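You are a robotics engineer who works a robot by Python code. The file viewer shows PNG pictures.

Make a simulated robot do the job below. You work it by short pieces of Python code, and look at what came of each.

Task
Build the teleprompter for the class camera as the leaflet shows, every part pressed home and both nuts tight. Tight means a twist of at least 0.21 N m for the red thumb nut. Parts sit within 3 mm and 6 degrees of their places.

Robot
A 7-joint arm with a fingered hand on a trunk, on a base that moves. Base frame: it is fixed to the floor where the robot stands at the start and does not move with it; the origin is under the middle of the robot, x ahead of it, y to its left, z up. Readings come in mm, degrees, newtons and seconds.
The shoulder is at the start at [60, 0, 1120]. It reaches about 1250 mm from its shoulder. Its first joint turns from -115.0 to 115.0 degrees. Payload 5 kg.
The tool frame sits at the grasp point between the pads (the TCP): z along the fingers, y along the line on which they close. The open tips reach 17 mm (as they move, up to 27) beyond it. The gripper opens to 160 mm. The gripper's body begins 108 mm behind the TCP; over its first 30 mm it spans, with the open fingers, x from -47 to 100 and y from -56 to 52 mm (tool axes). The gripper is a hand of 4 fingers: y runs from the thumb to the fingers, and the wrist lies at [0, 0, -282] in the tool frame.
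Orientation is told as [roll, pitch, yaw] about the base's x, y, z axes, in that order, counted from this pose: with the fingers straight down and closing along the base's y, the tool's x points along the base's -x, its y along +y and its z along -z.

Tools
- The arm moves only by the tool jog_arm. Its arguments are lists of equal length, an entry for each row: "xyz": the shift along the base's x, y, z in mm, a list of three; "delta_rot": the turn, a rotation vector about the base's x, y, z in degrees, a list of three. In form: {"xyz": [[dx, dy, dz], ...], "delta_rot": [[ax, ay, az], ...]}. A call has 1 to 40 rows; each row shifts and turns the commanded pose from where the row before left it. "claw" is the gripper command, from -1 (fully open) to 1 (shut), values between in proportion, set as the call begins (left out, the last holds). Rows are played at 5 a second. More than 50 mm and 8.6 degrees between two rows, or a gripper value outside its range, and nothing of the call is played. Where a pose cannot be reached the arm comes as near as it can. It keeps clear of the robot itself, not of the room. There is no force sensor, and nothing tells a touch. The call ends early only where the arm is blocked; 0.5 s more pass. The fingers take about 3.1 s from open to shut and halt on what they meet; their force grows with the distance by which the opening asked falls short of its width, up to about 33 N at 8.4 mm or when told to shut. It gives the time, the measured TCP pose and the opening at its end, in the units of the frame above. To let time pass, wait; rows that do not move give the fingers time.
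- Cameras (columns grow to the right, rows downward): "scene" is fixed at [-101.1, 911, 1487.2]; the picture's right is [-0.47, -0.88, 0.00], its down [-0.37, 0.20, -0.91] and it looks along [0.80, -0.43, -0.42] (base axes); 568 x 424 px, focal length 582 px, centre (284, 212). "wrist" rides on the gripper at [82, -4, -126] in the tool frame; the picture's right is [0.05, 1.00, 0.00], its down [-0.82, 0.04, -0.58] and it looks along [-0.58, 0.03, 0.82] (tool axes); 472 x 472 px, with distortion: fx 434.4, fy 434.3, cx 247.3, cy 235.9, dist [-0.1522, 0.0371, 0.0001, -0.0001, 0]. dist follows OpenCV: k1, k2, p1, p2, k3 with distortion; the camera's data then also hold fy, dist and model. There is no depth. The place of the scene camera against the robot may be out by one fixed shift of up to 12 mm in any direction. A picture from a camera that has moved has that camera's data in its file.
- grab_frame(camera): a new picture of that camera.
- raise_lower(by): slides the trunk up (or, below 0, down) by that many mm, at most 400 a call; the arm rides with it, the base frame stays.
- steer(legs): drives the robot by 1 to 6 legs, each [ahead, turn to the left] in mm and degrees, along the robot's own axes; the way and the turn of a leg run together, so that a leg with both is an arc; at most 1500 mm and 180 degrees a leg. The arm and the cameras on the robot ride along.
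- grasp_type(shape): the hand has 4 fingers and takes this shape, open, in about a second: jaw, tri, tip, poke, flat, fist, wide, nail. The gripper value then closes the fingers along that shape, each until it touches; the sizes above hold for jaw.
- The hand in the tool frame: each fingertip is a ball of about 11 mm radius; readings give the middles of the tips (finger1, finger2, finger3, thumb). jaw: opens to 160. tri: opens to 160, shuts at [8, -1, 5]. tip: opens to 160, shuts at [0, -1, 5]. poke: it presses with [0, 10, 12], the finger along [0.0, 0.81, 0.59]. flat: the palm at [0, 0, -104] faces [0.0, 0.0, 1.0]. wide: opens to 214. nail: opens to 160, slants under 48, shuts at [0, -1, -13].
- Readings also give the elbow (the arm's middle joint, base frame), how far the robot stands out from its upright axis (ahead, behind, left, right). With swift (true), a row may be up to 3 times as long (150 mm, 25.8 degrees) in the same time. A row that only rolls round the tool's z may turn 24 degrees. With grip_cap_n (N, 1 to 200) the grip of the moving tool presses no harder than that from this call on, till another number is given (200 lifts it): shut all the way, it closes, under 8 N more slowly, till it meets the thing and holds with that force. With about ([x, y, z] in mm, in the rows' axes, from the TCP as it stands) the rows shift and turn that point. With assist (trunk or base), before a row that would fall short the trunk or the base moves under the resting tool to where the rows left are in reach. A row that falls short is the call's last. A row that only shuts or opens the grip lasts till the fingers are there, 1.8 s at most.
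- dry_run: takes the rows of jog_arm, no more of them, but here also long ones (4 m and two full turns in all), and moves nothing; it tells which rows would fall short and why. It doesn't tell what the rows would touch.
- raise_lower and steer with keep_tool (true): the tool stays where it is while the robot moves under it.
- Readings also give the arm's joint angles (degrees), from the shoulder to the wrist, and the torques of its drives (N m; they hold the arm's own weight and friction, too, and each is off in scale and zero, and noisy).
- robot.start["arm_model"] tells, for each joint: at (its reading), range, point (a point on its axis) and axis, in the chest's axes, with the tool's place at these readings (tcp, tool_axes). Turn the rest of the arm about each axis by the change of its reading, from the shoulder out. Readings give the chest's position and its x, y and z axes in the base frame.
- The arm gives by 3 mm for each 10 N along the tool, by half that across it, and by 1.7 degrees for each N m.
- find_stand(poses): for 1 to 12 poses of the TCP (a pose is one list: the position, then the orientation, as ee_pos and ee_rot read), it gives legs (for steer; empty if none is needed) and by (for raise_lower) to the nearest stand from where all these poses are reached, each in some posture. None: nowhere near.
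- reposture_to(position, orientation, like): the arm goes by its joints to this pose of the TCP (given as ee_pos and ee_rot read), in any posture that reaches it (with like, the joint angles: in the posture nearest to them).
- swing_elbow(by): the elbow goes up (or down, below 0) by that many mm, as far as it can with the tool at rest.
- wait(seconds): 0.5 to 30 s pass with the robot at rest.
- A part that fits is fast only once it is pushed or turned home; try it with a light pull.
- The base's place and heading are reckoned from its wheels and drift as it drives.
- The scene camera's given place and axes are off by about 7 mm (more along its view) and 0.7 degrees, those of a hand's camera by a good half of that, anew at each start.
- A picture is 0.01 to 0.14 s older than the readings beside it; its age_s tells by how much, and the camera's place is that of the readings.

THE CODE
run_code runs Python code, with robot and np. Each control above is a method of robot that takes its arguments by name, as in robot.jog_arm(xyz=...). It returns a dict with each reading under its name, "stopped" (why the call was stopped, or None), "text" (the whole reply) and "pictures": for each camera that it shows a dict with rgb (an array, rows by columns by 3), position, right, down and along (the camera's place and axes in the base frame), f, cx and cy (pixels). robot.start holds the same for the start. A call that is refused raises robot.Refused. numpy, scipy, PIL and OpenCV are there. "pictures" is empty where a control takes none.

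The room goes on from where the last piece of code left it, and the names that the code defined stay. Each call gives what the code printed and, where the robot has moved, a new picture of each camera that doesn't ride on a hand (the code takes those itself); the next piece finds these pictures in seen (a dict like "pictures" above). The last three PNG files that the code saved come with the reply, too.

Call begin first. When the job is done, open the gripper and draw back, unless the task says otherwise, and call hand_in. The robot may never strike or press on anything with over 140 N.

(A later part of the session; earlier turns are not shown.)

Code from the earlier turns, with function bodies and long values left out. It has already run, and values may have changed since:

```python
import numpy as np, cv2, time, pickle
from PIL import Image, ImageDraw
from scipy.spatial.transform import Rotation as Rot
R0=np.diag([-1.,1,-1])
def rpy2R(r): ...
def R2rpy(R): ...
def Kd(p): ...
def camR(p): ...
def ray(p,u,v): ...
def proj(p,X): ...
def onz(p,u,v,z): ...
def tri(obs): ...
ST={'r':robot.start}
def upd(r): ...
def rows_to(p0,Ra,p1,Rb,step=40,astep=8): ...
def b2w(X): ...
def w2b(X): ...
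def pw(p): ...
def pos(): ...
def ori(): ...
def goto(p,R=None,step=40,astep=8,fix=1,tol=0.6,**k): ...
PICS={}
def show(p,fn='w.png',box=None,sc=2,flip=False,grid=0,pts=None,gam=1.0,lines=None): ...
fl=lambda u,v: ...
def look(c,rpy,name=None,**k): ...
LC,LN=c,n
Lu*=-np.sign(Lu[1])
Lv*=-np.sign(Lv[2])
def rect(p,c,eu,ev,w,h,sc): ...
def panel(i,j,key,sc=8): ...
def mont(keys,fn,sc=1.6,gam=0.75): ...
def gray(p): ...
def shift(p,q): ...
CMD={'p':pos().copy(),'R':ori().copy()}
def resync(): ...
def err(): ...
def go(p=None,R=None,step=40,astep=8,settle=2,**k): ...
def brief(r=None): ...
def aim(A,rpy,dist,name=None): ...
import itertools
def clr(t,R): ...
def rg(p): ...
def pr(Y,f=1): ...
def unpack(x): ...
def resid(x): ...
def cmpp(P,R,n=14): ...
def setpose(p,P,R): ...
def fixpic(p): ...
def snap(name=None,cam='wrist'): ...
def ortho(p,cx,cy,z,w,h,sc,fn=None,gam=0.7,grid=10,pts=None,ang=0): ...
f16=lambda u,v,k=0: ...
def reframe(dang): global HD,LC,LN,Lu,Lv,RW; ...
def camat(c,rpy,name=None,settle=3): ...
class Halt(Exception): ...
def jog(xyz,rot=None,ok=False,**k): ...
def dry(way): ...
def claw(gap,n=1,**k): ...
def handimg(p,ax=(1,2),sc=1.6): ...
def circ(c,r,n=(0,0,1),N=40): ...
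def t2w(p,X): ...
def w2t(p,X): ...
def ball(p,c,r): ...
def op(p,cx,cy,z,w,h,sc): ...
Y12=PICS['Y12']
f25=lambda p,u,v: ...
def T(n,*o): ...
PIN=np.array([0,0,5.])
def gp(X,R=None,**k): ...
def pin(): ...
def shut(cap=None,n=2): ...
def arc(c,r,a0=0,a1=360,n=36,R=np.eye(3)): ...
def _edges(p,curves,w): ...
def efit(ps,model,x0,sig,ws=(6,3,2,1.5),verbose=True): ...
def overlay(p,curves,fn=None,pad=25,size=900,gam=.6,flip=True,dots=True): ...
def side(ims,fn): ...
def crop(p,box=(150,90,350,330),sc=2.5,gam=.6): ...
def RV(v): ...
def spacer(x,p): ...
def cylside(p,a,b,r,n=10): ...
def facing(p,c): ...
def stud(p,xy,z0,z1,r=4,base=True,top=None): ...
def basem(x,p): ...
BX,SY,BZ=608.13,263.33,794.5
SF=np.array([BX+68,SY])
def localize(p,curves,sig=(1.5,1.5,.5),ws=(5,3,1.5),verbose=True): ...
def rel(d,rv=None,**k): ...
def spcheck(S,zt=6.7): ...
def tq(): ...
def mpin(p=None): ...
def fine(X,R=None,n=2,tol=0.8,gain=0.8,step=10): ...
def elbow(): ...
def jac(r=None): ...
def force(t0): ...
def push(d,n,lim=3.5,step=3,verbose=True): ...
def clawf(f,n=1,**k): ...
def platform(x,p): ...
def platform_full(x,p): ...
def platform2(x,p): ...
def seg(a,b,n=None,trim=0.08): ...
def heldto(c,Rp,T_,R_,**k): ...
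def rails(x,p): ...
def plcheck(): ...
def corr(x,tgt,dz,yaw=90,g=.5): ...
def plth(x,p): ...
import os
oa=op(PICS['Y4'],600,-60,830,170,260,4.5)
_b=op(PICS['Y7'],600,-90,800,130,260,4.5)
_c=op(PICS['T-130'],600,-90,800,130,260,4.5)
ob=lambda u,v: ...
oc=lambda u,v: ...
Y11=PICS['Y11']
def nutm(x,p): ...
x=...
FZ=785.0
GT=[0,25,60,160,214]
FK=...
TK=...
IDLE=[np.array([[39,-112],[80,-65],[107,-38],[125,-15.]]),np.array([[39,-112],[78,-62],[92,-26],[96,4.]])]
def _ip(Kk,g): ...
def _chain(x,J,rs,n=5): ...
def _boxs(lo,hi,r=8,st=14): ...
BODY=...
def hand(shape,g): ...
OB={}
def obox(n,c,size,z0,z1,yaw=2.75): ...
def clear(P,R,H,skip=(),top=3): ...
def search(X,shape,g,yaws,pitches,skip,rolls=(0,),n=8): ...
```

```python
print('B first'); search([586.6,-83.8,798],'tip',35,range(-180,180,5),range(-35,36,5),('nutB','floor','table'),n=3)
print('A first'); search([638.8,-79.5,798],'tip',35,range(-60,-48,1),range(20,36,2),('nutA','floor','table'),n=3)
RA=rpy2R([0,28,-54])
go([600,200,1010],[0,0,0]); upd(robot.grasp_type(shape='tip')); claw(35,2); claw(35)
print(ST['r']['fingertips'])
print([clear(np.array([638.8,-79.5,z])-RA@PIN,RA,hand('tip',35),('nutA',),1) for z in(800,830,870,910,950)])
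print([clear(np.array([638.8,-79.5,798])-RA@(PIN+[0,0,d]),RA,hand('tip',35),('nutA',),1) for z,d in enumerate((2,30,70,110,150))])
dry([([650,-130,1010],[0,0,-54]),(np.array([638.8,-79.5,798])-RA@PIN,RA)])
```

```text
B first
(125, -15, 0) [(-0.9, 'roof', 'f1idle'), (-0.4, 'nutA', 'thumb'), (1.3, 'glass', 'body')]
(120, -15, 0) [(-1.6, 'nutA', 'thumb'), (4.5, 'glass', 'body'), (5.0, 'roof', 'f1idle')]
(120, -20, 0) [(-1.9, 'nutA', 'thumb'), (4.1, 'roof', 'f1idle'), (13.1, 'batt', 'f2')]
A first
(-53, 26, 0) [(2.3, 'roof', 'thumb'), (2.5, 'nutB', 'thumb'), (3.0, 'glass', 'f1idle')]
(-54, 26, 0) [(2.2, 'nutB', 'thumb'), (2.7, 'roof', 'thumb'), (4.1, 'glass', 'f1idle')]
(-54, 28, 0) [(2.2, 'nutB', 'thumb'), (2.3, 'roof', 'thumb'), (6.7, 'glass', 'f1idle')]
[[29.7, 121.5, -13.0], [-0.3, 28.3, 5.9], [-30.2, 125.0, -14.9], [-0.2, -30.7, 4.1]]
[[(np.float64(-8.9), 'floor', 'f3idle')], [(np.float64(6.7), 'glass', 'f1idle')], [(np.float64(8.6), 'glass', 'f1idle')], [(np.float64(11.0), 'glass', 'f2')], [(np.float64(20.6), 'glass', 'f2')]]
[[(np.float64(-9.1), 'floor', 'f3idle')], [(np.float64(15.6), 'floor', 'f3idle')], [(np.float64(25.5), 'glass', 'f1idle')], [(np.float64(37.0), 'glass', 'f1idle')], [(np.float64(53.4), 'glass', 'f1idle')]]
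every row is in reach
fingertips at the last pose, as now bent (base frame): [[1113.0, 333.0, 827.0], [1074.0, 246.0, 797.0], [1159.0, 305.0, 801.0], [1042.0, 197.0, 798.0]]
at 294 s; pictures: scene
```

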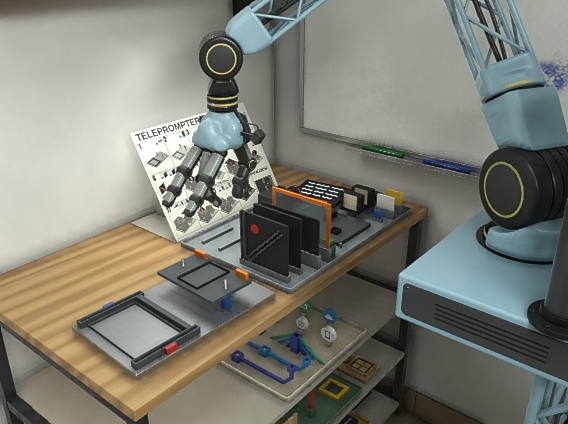

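```python
RA=rpy2R([0,27,-54]); NA=np.array([638.8,-79.5,798])
gp([650,-130,1010],[0,0,-54]); gp(NA-RA[:,2]*190,RA); gp(NA-RA[:,2]*35,RA,step=20); brief(); print(elbow())
p=snap('g'); print(mpin(p)-pin())
nutT=lambda x,p:[arc(x[:3],14.7,0,350,36)]
x=efit(p,nutT,NA,[2,2,.3]); 
show(p,'a.png',flip=True,gam=.6,lines=[proj(p,c) for c in nutT(x,p)])
```

```text
t 299.8 pos [648.7  -94.33 833.4 ] rpy [ -0.   26.9 -53.7] gap 35.2 err [-0.77 -0.14 -0.24] [-0.08 -0.06  0.3 ] 
[ 375.22 -287.77 1371.6 ]
[-0.26 -0.95 -0.27]
fit [638.62 -79.5  793.79] med|res| 0.32 px, n 36/36
at 300 s; pictures: scene, a.png
```

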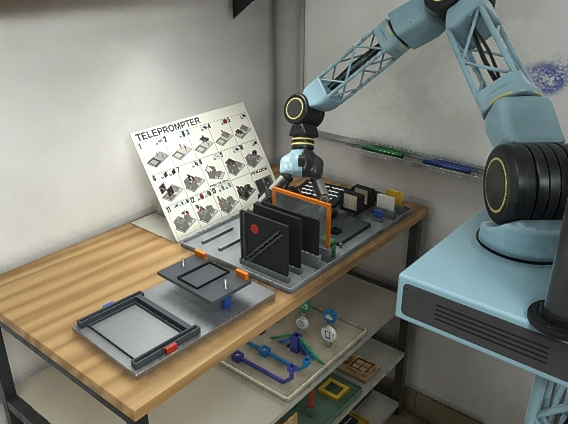

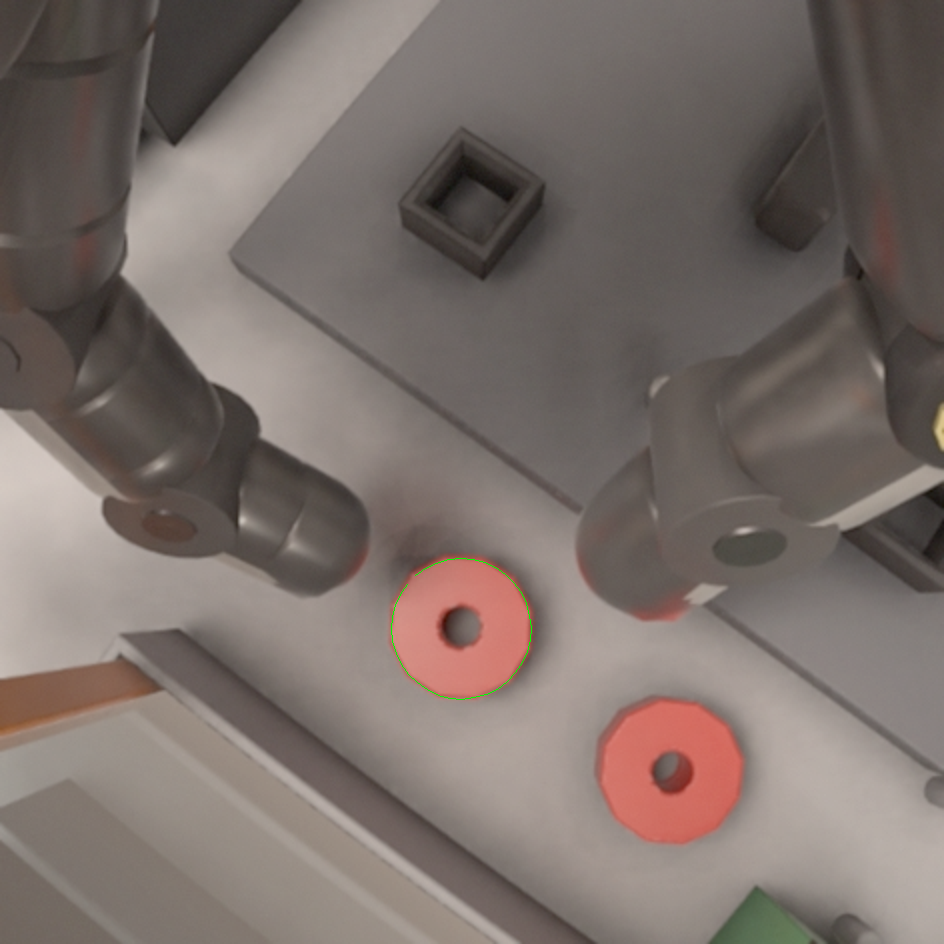

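```python
rel([0.3,0.6,0]); hit=push(RA[:,2]*7.1,5,2.5,step=4)
print(mpin())
r=claw(21,3,grip_cap_n=12); r=claw(21,2); brief(); print(r['fingertips'])
p1=snap('g1')
rel([0,0,12],step=4); rel(-RA[:,2]*25,step=8); brief(); p2=snap('g2')
side([crop(p1),crop(p2)],'a.png')
```

```text
cmd [646.55 -89.15 822.86] err [-1.39 -1.19  0.19] F [-0.4 -0.   0.3]
cmd [644.65 -86.54 816.53] err [-1.53 -0.54 -0.59] F [-0.  -0.5  1.5]
cmd [642.76 -83.93 810.21] err [-0.01 -1.21 -1.36] F [ 0.4 -0.9  0.7]
cmd [640.86 -81.32 803.88] err [-2.17 -0.27 -2.44] F [0.1 0.  0.6]
cmd [638.97 -78.72 797.55] err [ 0.38 -1.62  3.19] F [ 1.1 -4.3 10.3]
[639.38 -80.78 800.22]
t 307.0 pos [639.42 -81.84 804.9 ] rpy [ -0.1  26.7 -53.7] gap 26.0 err [-0.88 -1.28  2.89] [-0.29 -0.1   0.35] 
[[30.1, 103.8, 0.3], [-0.1, 16.9, 4.6], [-29.8, 108.6, -3.0], [0.0, -27.9, 3.7]]
t 309.9 pos [646.26 -90.71 834.7 ] rpy [  0.1  26.9 -53.6] gap 24.4 err [-0.71 -0.98 -1.58] [-0.03 -0.13  0.35]
at 310 s; pictures: scene, a.png
```

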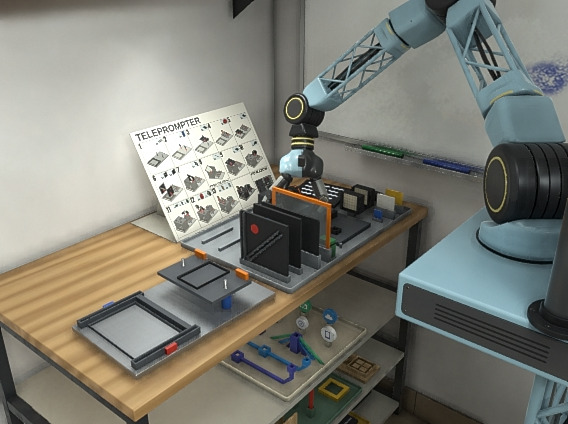

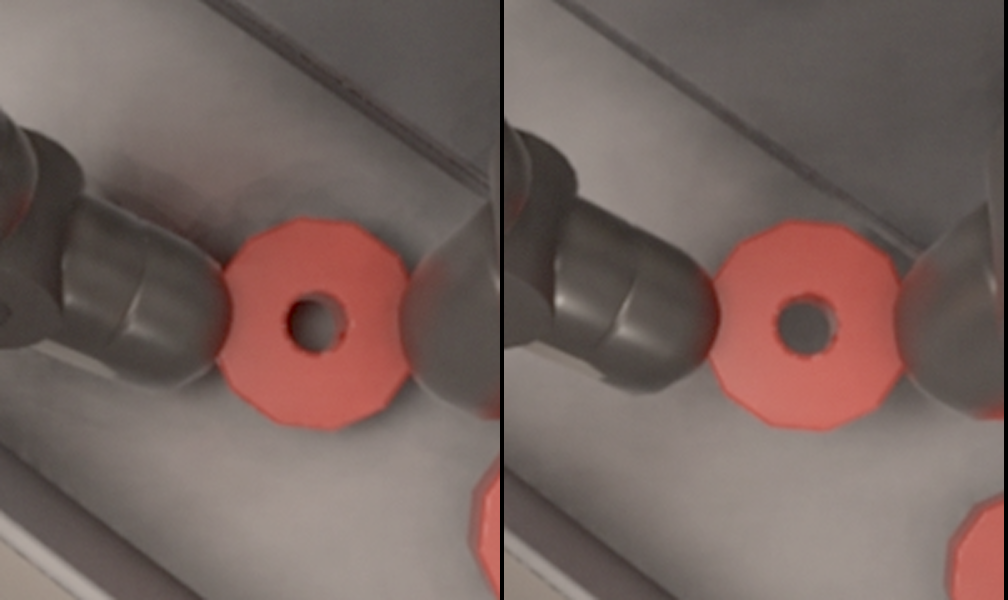

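```python
rel(-RA[:,2]*150,step=20); rel([0,30,30],step=20); gp([720,250,990],step=30); gp([790,330,850],step=25); brief()
p=snap('h')
def nutH(x,p):
    R=RV([x[3],x[4],0]); c=x[:3]; a=facing(p,c); a0=np.degrees(np.arctan2(p['Rt'][1,0],p['Rt'][0,0]))
    return [arc(c,14.45,a0-55,a0+55,22,R),arc(c,14.45,a0+125,a0+235,22,R),arc(c,4.3,0,345,24,R)]
x=efit(p,nutH,[*(mpin(p)+[0,0,-3]),0,0],[2,2,2,5,5]); print(x[:3]-mpin(p))
a=overlay(p,nutH(x,p),size=500)
gp([790,330,808],step=10); push([0,0,-2.5],8,2.0); print(mpin())
side([a,crop(snap())],'a.png')
```

```text
t 318.6 pos [790.72 328.82 853.5 ] rpy [ -0.   26.9 -53.7] gap 24.3 err [-0.62  0.66 -0.96] [-0.08 -0.06  0.3 ] 
fit [785.99 327.99 848.19   1.32  -1.24] med|res| 0.23 px, n 68/68
[-3.58 -1.69 -0.48]
cmd [790.  330.  805.5] err [-1.32  0.48 -0.76] F [ 0.4 -0.5  0.2]
cmd [790. 330. 803.] err [-1.21 -1.04 -0.56] F [-0.  -0.5 -0.5]
cmd [790.  330.  800.5] err [-0.09  0.05 -0.66] F [1.6 0.9 1.8]
cmd [790. 330. 798.] err [-0.79 -0.44  1.84] F [ 0.4 -0.   5.9]
[789.73 329.44 799.24]
at 323 s; pictures: scene, a.png
```

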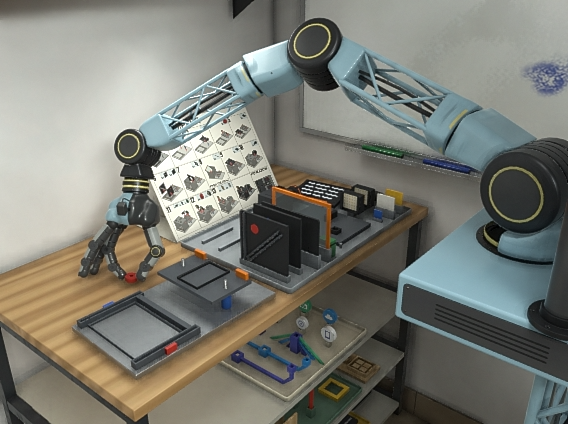

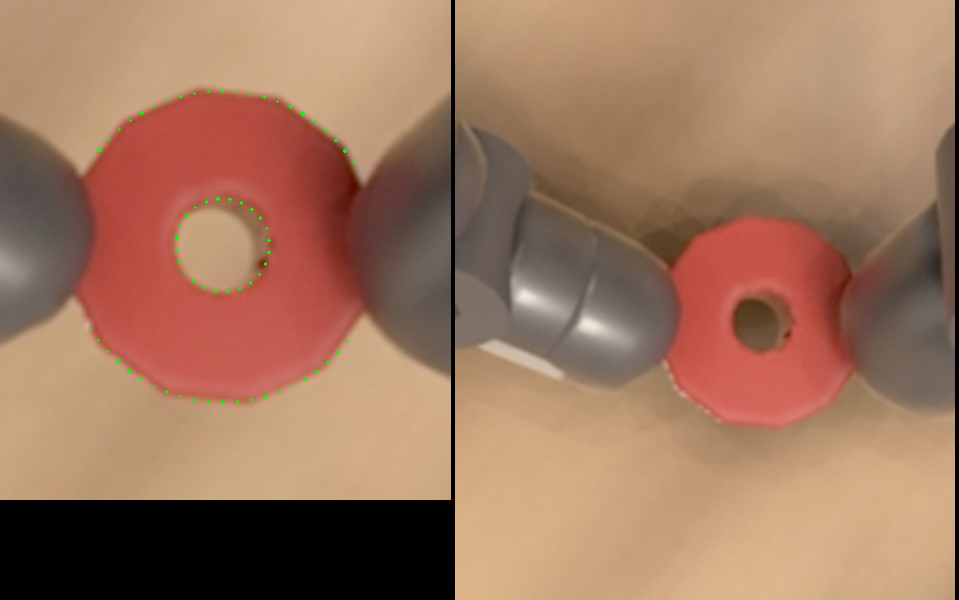

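```python
rel([0,0,1.5]); claw(42,2); claw(42); rel([0,0,45],step=10); pa=snap('n1')
upd(robot.grasp_type(shape='tip')); claw(40,2); claw(40)
gp([787,328.5,835],[0,0,0]); pb=snap('n2')
def nutT(x,p):
    return [arc(x[:3],x[3],0,350,36),arc(x[:3],x[4],0,345,24)]
x=efit([pa,pb],nutT,[787,328,797,14.45,4.3],[3,3,3,.5,.5]); brief()
side([overlay(q,nutT(x,q),size=500) for q in(pa,pb)],'a.png')
```

```text
fit [787.59 327.67 794.52  14.56   4.12] med|res| 0.35 px, n 112/120
t 333.7 pos [784.91 327.69 838.9 ] rpy [-0.3  0.1  0.3] gap 40.6 err [-2.09 -0.81 -1.1 ] [-0.3  0.1  0.3]
at 334 s; pictures: scene, a.png
```

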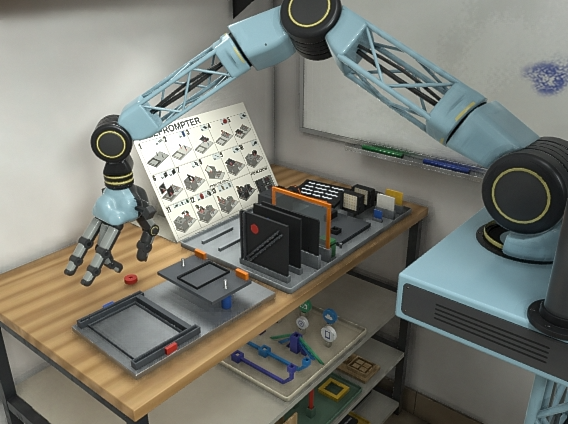

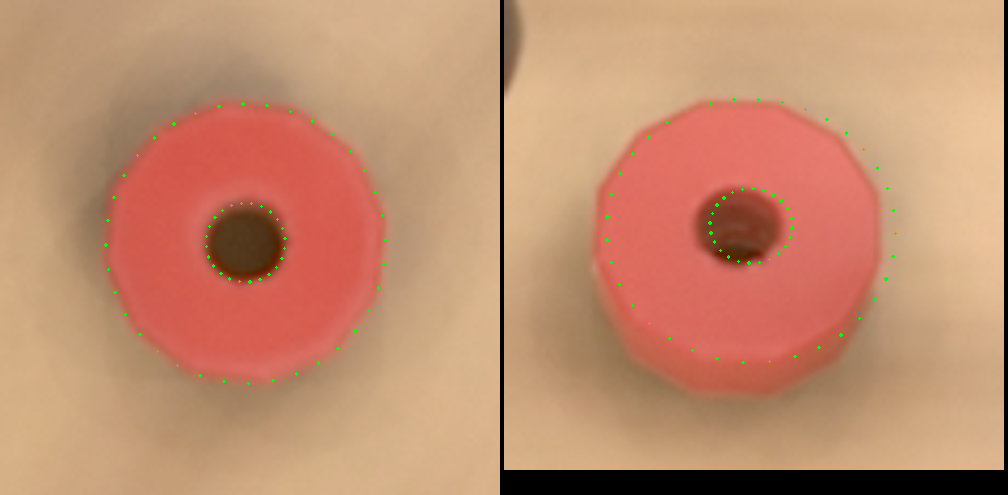

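```python
def nutfit(p,c0,z=None,verbose=False):
    def m(x,p):
        a0=np.degrees(np.arctan2(p['Rt'][1,0],p['Rt'][0,0])); c=[x[0],x[1],c0[2]]
        return [arc(c,14.55,a0+110,a0+250,24),arc(c,14.55,a0-70,a0+70,24),arc(c,4.15,0,345,24)]
    x=efit(p,m,c0[:2],[3,3],ws=(6,3,2),verbose=verbose); return np.r_[x,c0[2]],m(x,p)
NZ=795.5
c,_=nutfit(pb,[787.6,328.8,NZ]); o=c-mpin(pb); print(o)
rel([o[0],o[1],-22],[0.3,0,-2]); p=snap(); c,cv=nutfit(p,c); o=c-mpin(p); print(o)
rel([o[0]*.7,o[1]*.7,-10]); p=snap(); c,cv=nutfit(p,c); o=c-mpin(p); print(o)
rel([o[0]*.5,o[1]*.5,0]); push([0,0,-2],6,1.8); p=snap(); c,cv=nutfit(p,c); o=c-mpin(p); print(o,mpin(p),ST['r']['fingertips'])
overlay(p,cv,'a.png',size=600,pad=50)
```

```text
[  1.48   0.9  -38.65]
[  0.19  -0.67 -16.59]
[-1.01 -0.18 -6.74]
cmd [788.11 328.84 801.  ] err [-1.49 -1.09 -0.3 ] F [-0.  -0.3  0.2]
cmd [788.11 328.84 799.  ] err [-1.52  0.93  0.2 ] F [-0.2 -0.2 -1.1]
cmd [788.11 328.84 797.  ] err [-1.29 -2.33 -0.5 ] F [-0.4  0.1 -1.8]
cmd [788.11 328.84 795.  ] err [-1.15 -1.63 -0.5 ] F [-0.5 -0.4  0.5]
cmd [788.11 328.84 793.  ] err [-1.78  0.18  0.4 ] F [ 0.8 -0.9  1.7]
cmd [788.11 328.84 791.  ] err [-1.75  0.59  2.5 ] F [-1.  -1.7  7.4]
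[ 0.01 -0.69  2.33] [787.14 329.56 793.17] [[30.1, 121.7, -12.2], [-0.4, 30.0, 6.1], [-30.1, 124.3, -15.3], [0.7, -32.8, 3.3]]
at 341 s; pictures: scene, a.png
```

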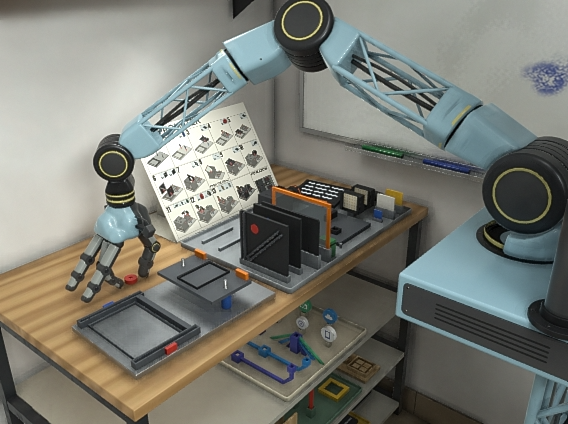

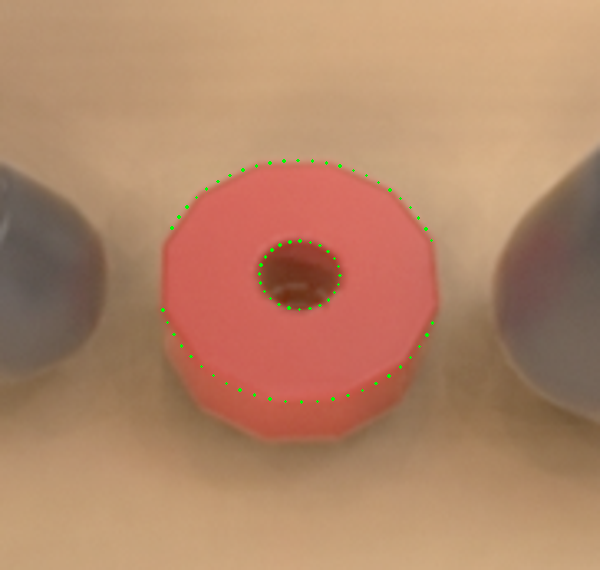

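```python
rel([0.4,-.3,3.2]); r=shut(18,3); brief(); print(r['fingertips'])
rel([0,0,20],step=5); gp([740,300,900]); p=snap('h')
def nutH(x,p):
    """pose in tool frame: centre of top, tilts about tool x,y"""
    R=p['Rt']@RV([x[3],x[4],0]); c=t2w(p,x[:3])
    return [arc(c,14.55,-45,45,22,R),arc(c,14.55,135,225,22,R),arc(c,4.15,0,345,24,R),arc(c+R[:,2]*x[5],14.55,-45,45,22,R)]
x=efit(p,nutH,[0,0,4,0,0,12],[2,2,.7,3,3,1]); overlay(p,nutH(x,p),'a.png',size=700); print(ST['r']['text'])
```

```text
t 343.2 pos [787.97 328.84 799.1 ] rpy [ 0.2  0.  -2. ] gap 22.8 err [-0.54  0.32 -0.1 ] [-0.1 -0.  -0. ] 
[[30.2, 101.3, 2.0], [-0.1, 20.0, 5.9], [-29.7, 101.1, 2.3], [-0.1, -22.8, 4.1]]
fit [-0.82 -0.69  4.1   0.52  1.94 10.05] med|res| 0.35 px, n 90/90
time: 345.9
ee_pos: [1026.7, 614.5, 904.2]
ee_rot: [0.3, -0.1, 17.4]
finger_gap: 22.8
shape: tip
fingertips: [[29.5, 93.4, 3.4], [-0.1, 20.0, 5.9], [-30.2, 100.1, 3.3], [-0.1, -22.8, 4.1]]
joint angles: [7.2, 50.7, 44.0, 89.2, -39.9, 56.6, -36.9]
joint torques: [-1.61, -41.0, 10.63, -17.2, -0.02, -0.08, -0.21]
elbow: [866.7, 239.9, 1412.5]
joints allow a turn about the tool's z of: [280.0, -150.0]
trunk travel left (down, up): [-475.0, 515.0]
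robot x, y, heading: [430.7, 86.1, 21.9]
stands out: [819.0, 310.0, 377.0, 350.0]
chest position: [426.3, 89.0, 1119.7]
chest axes: [[0.9286, 0.3711, 0.0], [-0.3711, 0.9286, -0.0001], [-0.0001, 0.0001, 1.0]]
at 346 s; pictures: scene, a.png
```

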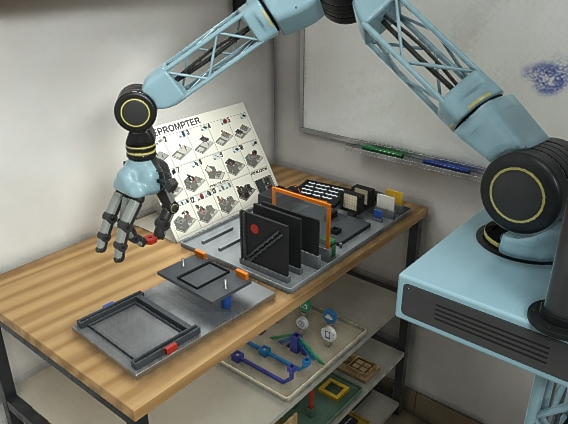

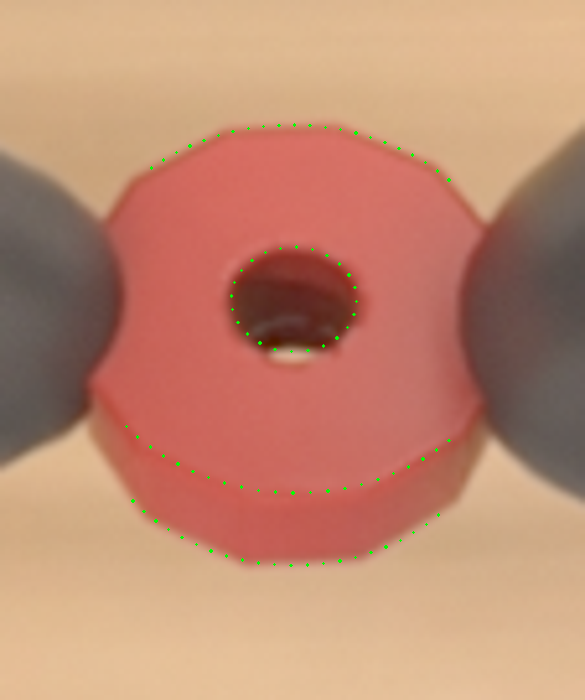

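```python
NT=np.array([-0.5,-0.7,3.6])
gp([SF[0],SF[1],905],[0,0,-2]); 
for i in range(5): jog([[0,0,0]],[[0,0,22]])
gp([SF[0]+1,SF[1]+1,897],[0,0,108]); brief(); print(ST['r']['joint angles'])
p=snap('h'); show(p,'a.png',flip=True,gam=.6,lines=[proj(p,c) for c in stud(p,SF,840,857,top=857)])
```

```text
t 351.1 pos [675.95 263.64 901.  ] rpy [  0.1  -0.1 107.8] gap 22.8 err [-1.18 -0.69 -1.  ] [ 0.06  0.13 -0.2 ] 
[22.5, 57.2, 64.9, 101.7, -58.9, 62.6, -131.6]
at 351 s; pictures: scene, a.png
```

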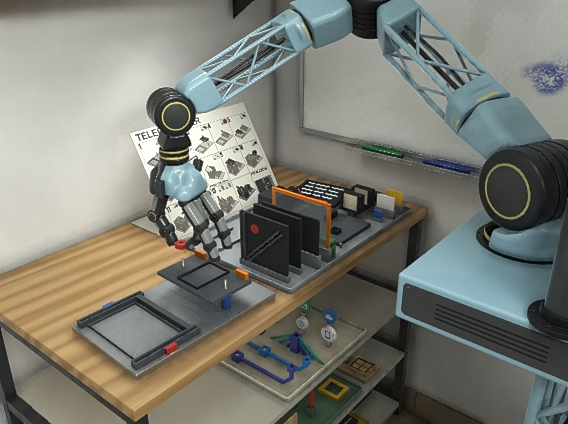

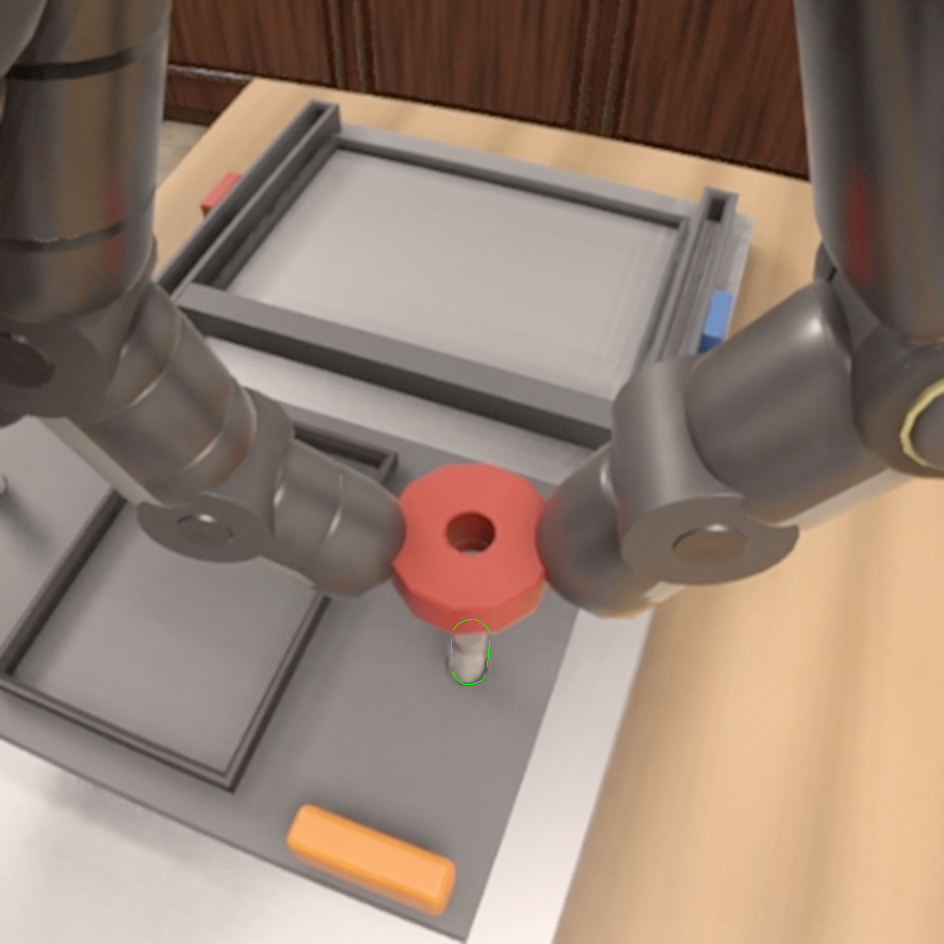

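```python
def learn(p,segs,w=(3,2,1.5)):
    out=[]
    for a,b in segs:
        a=np.array(a,float);b=np.array(b,float); n=np.cross(b-a,[0,0,1.]); n/=np.linalg.norm(n)
        m=lambda x,p:[seg(a+n*x[0],b+n*x[1],16)]
        x=efit(p,m,[0,0],[2,2],ws=w,verbose=False); out+=m(x,p); print('  edge shift',x)
    return out
PZ=840.0
localize(p,stud(p,SF,PZ,PZ+11),sig=(.6,.6,.4))
LOCF=learn(p,[([715.1,185,BZ],[715.1,250,BZ]),([640,208.6,PZ],[692,208.6,PZ]),([696,212,PZ],[696,262,PZ])])
def nutpos(L):
    p=snap('h'); localize(p,L,sig=(.8,.8,.4),ws=(3,2,1.5),verbose=False); c=t2w(p,NT); return p,c
for dz in(-14,-7,-3,0):
    c=t2w(p,NT); o=SF-c[:2]; print('nut',c,'off',-o)
    if dz==0 and np.linalg.norm(o)<.4: break
    rel([o[0]*.7,o[1]*.7,dz]); p,c=nutpos(LOCF)
print('nut',c,c[:2]-SF)
push([0,0,-1.5],10,2.2); p,c=nutpos(LOCF); print('nut',c,c[:2]-SF)
overlay(p,LOCF+nutH([*NT,0,0,10],p),'a.png',size=800)
```

```text
fit [ 0.88 -0.36  0.02] med|res| 0.26 px, n 28/28
  edge shift [0.1  0.16]
  edge shift [0.94 0.67]
  edge shift [0.68 0.5 ]
nut [676.11 263.52 897.91] off [-0.02  0.19]
nut [675.51 262.63 884.05] off [-0.62 -0.7 ]
nut [677.04 263.61 878.02] off [0.91 0.28]
nut [676.25 263.05 874.34] off [ 0.12 -0.28]
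nut [676.25 263.05 874.34] [ 0.12 -0.28]
cmd [676.94 264.49 871.5 ] err [-0.85 -1.64  0.3 ] F [ 0.5 -0.1 -1.3]
cmd [676.94 264.49 870.  ] err [-1.05 -0.41  0.5 ] F [-0.1  0.3 -0.8]
cmd [676.94 264.49 868.5 ] err [-0.58 -0.57 -0.5 ] F [ 0.4  0.1 -0.7]
cmd [676.94 264.49 867.  ] err [-0.5  -0.07  0.5 ] F [ 0.   0.2 -1.9]
cmd [676.94 264.49 865.5 ] err [0.2  0.43 0.5 ] F [ 0.1 -0.6 -0.9]
cmd [676.94 264.49 864.  ] err [ 0.01  0.18 -0.  ] F [ 0.5  0.4 -1.6]
cmd [676.94 264.49 862.5 ] err [ 0.47 -0.3   0.4 ] F [-0.  -0.3 -1.1]
cmd [676.94 264.49 861.  ] err [ 0.37 -0.59 -0.2 ] F [-0.1 -0.2 -1.4]
cmd [676.94 264.49 859.5 ] err [-1.53 -0.87 -0.4 ] F [-0.8 -1.7 -2.1]
cmd [676.94 264.49 858.  ] err [-1.59 -0.74  0.7 ] F [ 1.8 -2.4  0.6]
nut [676.37 263.34 860.22] [0.24 0.01]
at 360 s; pictures: scene, a.png
```

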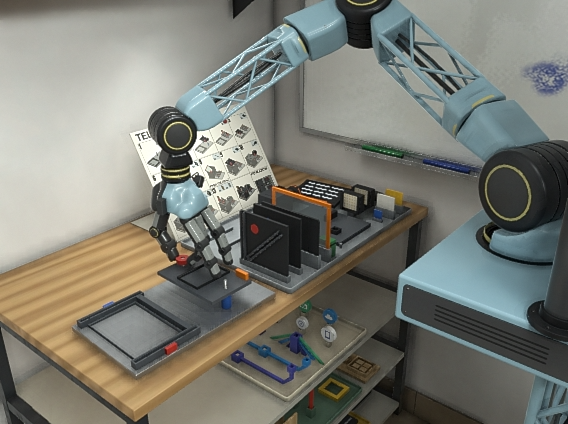

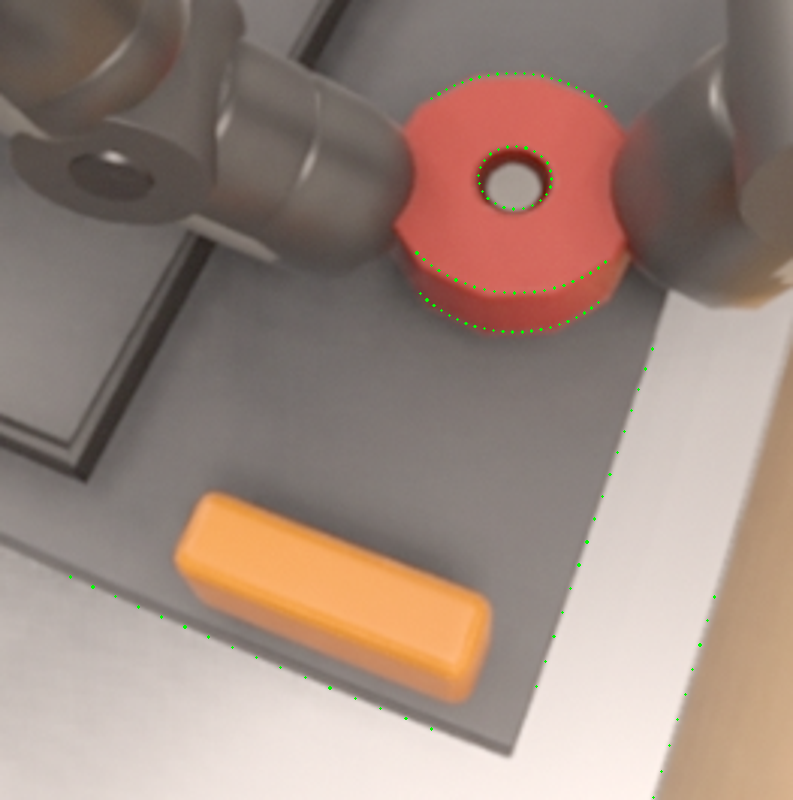

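```python
push([0,0,-1.2],8,2.0); p,c=nutpos(LOCF); print('nut',c,c[:2]-SF); print(tq())
side([crop(p)],'a.png')
```

```text
cmd [676.94 264.49 856.8 ] err [ 0.27 -0.87  1.4 ] F [-1.5  0.3  3.7]
cmd [676.94 264.49 855.6 ] err [ 0.18 -0.84  2.5 ] F [-0.1 -0.9  4.5]
cmd [676.94 264.49 854.4 ] err [ 0.12 -0.71  3.3 ] F [ 0.4 -0.8  8.4]
nut [676.36 263.43 859.31] [0.23 0.1 ]
[ -3.18 -33.86  13.22  -7.18   0.69  -0.98  -0.15]
at 362 s; pictures: scene, a.png
```

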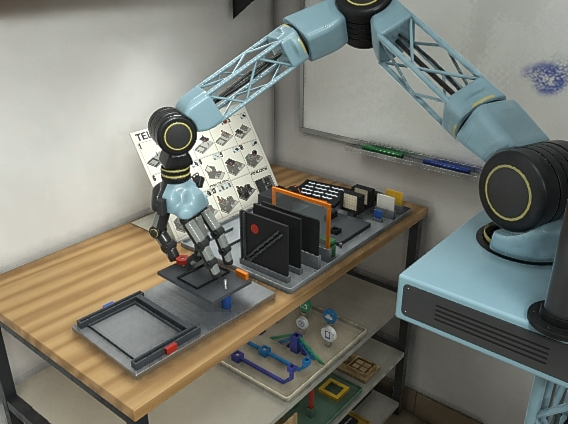

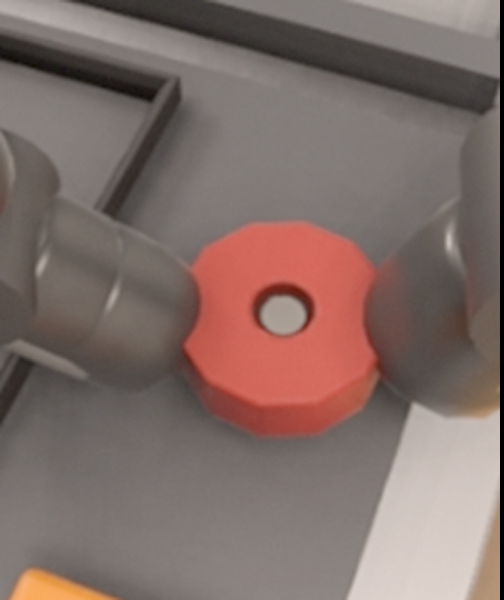

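```python
def turn(deg,dz=0,T_=None,step=7.5,settle=1):
    T_=NT if T_ is None else T_
    n=int(np.ceil(abs(deg)/step)); X=[];A=[]; R=CMD['R']
    for i in range(n):
        Q=RV([0,0,deg/n]); X.append(R@T_-Q@R@T_+[0,0,dz/n]); A.append([0,0,deg/n]); R=Q@R
    return jog(X+[[0,0,0]]*settle,A+[[0,0,0]]*settle)
def nstat(tag=''):
    p=snap('h'); c=t2w(p,NT); e=err(); print(tag,'yaw %.0f'%R2rpy(ori())[2],'J7',ST['r']['joint angles'][6],'nut',c,'err',e[0],e[1],'t7',tq()[6],'gap',ST['r']['finger_gap']); return p,c
rel([0,0,1.2]); ims=[]
for i in range(6):
    turn(-45); p,c=nstat(); ims.append(crop(p,(190,140,310,280),2))
    if abs(err()[1][2])>1 or abs(tq()[6])>.6: break
side(ims,'a.png')
```

```text
yaw 63 J7 -89.2 nut [676.3  263.36 859.16] err [ 0.11 -1.36  2.2 ] [-0.04  0.13  0.3 ] t7 -0.12 gap 23.3
 yaw 18 J7 -49.5 nut [676.12 264.12 859.05] err [-1.05 -1.23  2.4 ] [-0.  -0.   0.2] t7 -0.24 gap 23.4
 yaw -27 J7 -10.3 nut [676.45 264.   859.05] err [-1.45 -1.09  2.2 ] [-0.04  0.13  0.1 ] t7 -0.25 gap 23.5
 yaw -72 J7 27.0 nut [676.05 263.83 858.45] err [-1.05 -1.3   0.9 ] [-0.06  0.19 -0.1 ] t7 -0.2 gap 23.4
 yaw -117 J7 62.4 nut [676.45 263.81 858.93] err [-1.11 -0.84  0.8 ] [0.13 0.04 0.1 ] t7 -0.16 gap 23.4
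 yaw -162 J7 98.5 nut [676.12 264.58 858.46] err [-1.26  0.12  1.5 ] [ 0.06 -0.19  0.  ] t7 -0.31 gap 23.5
at 372 s; pictures: scene, a.png
```

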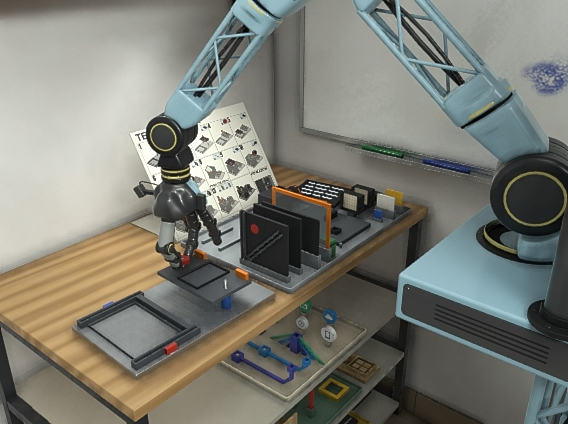

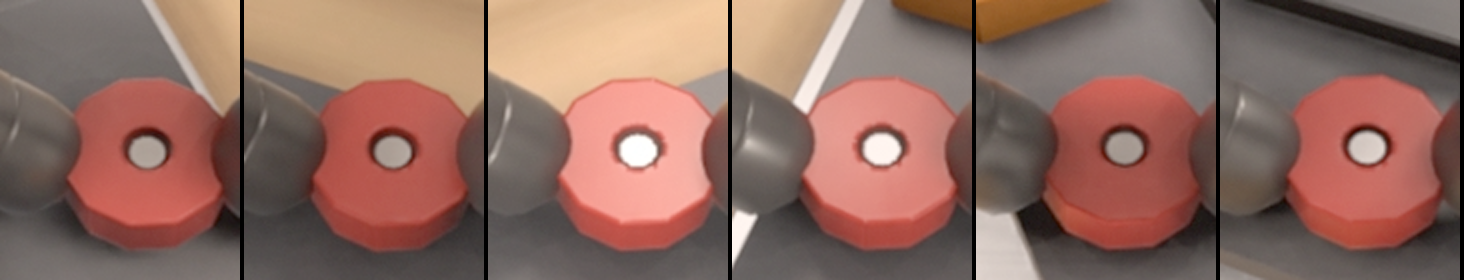

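```python
def roll(deg,step=15,settle=1):
    n=int(np.ceil(abs(deg)/step)); return jog([[0,0,0]]*(n+settle),[[0,0,deg/n]]*n+[[0,0,0]]*settle)
turn(-45); p,c=nstat(); print(ST['r']['fingertips'])
YAW={'v':-207.}
def stroke(S,ztop,back=240,cap=18,tlim=.22,step=30):
    rel([0,0,-min(0,-err()[0][2])*.5]); claw(40,2); 
    roll(back,step=20,settle=0)
    # re-centre on the stud
    go(R=RV(-np.r_[Rot.from_matrix(CMD['R']@R0).as_euler('ZYX',degrees=True)[:0:-1]*0,0])@CMD['R'],settle=1)
    m=mpin(); rel([(S[0]-m[0])*.5,(S[1]-m[1])*.5,ztop-1.5-pin()[2]]); t0=tq()[6]
    p=snap('h'); shut(cap,1); ts=[]; zs=[]
    for i in range(int(back/step)):
        roll(-step); ts.append(tq()[6]); zs.append(pos()[2])
        if abs(ts[-1]-T7Z)>tlim: break
    print('t7',np.array(ts),'z',np.mean(zs).round(1),'err',err()[0],err()[1][2].round(1),'J7',ST['r']['joint angles'][6],'gap',ST['r']['finger_gap'],'idle',ST['r']['fingertips'][0],ST['r']['fingertips'][2])
    return abs(ts[-1]-T7Z)>tlim,p,snap('h')
T7Z=-0.2; ims=[]; zt=858.3
for k in range(3):
    done,pa,pb=stroke(SF,zt); zt-=.83; ims+=[crop(pa,(190,140,310,280),2),crop(pb,(190,140,310,280),2)]
    if done: break
side(ims,'a.png')
```

```text
yaw 153 J7 134.4 nut [676.3  263.81 858.56] err [-0.7   0.15  1.5 ] [0.13 0.04 0.2 ] t7 -0.14 gap 23.5
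[[29.5, 93.4, 3.4], [-0.1, 20.0, 5.9], [-30.8, 99.0, 3.3], [-0.3, -22.5, 4.8]]
t7 [-0.2  -0.09 -0.27 -0.16 -0.18 -0.16 -0.2  -0.31] z 860.5 err [-1.4 -0.  -1.2] -0.1 J7 134.8 gap 23.4 idle [29.2, 95.2, 3.8] [-31.2, 95.0, 4.7]
t7 [-0.22 -0.09 -0.22 -0.3  -0.3  -0.17 -0.29 -0.29] z 859.2 err [-2.18  1.27 -1.77] -0.0 J7 134.7 gap 24.4 idle [30.3, 94.7, 5.1] [-30.2, 94.7, 4.3]
t7 [-0.22 -0.14 -0.28 -0.14 -0.28 -0.14 -0.1  -0.23] z 859.7 err [-1.2   0.71 -0.54] 0.0 J7 135.2 gap 23.7 idle [30.7, 99.1, 2.8] [-30.0, 94.9, 4.2]
at 420 s; pictures: scene, a.png
```

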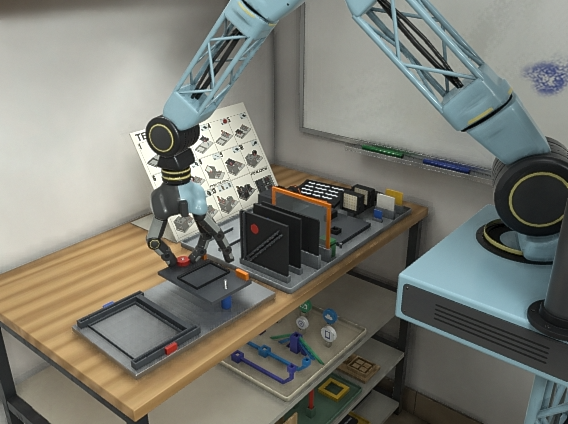

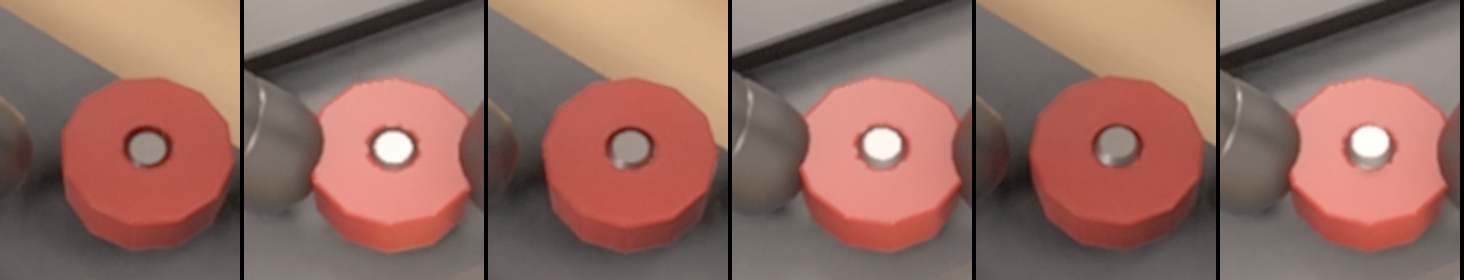

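```python
ims=[]
for k in range(5):
    done,pa,pb=stroke(SF,max(zt,852.6)); zt-=.83; ims+=[crop(pb,(190,140,310,280),2)]
    if done: break
side(ims,'a.png'); print(done,zt,R2rpy(CMD['R']))
```

```text
t7 [-0.09 -0.22 -0.13 -0.35 -0.17 -0.19 -0.23 -0.08] z 858.7 err [-2.79  0.09 -0.61] -0.4 J7 135.6 gap 23.0 idle [30.2, 95.0, 4.5] [-30.1, 95.1, 4.1]
t7 [-0.22 -0.16 -0.23 -0.14 -0.03 -0.02 -0.15  0.18] z 859.4 err [-2.15  0.78 -0.18] 0.3 J7 135.1 gap 23.7 idle [30.4, 94.4, 5.1] [-30.2, 94.6, 5.2]
True 854.1499999999997 [  0.   0. 153.]
at 451 s; pictures: scene, a.png
```

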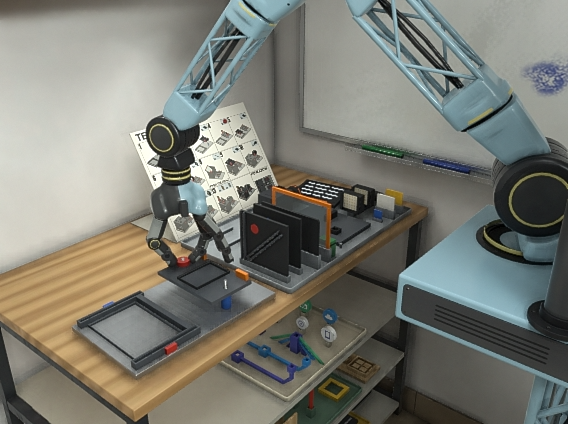

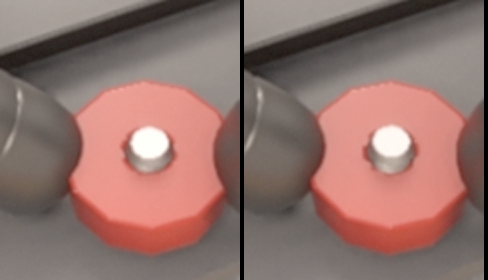

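```python
def t7(n=12):
    v=[]
    for i in range(n): jog([[0,0,0]]); v.append(tq()[6])
    return np.mean(v),np.std(v)
print('loaded',t7(),err()[1]); pa=snap()
claw(40,2); print('free',t7(),err()[1]); pb=snap()
side([crop(pa,sc=3),crop(pb,sc=3)],'a.png')
```

```text
loaded (np.float64(0.13416666666666666), np.float64(0.04112143263825109)) [ 0.27 -0.14  0.4 ]
free (np.float64(-0.1825), np.float64(0.04639055219905593)) [-0.13 -0.04  0.2 ]
at 462 s; pictures: scene, a.png
```

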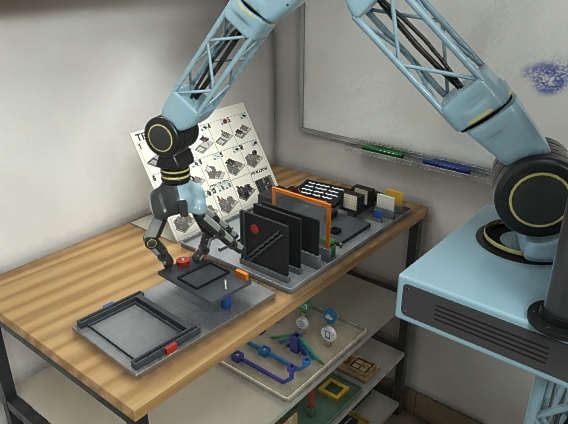

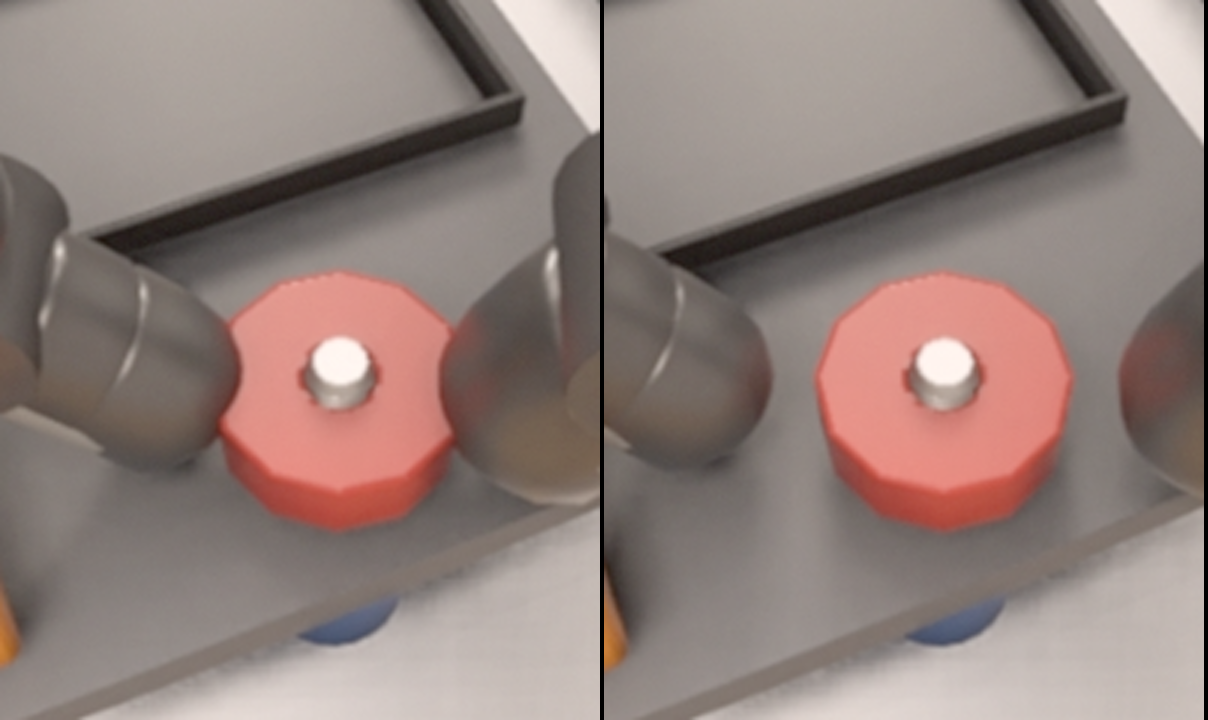

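```python
def snug(S,back,target=.40,cap=30,zp=None):
    roll(back,step=20); m=mpin(); rel([(S[0]-m[0])*.5,(S[1]-m[1])*.5,0 if zp is None else zp-pin()[2]]); z0=t7(8)[0]; pa=snap(); shut(cap,2); out=[]
    for i in range(16):
        roll(-4,settle=0); v=t7(4)[0]-z0; out.append(v)
        if v>target: break
    print('twist',np.array(out),'final',t7(8)[0]-z0); pb=snap(); claw(40,2); claw(40); pc=snap()
    print('free',t7(6)[0]-z0,R2rpy(CMD['R']))
    return [crop(q,(170,120,330,300),2.8) for q in(pa,pb,pc)]
side(snug(SF,165,zp=852.5),'a.png')
```

```text
twist [0.02 0.   0.06 0.2  0.18 0.16 0.15 0.11 0.2  0.17 0.07 0.08 0.14 0.12 0.03 0.13] final 0.11125
free 0.16875 [   0.    0. -106.]
at 522 s; pictures: scene, a.png
```

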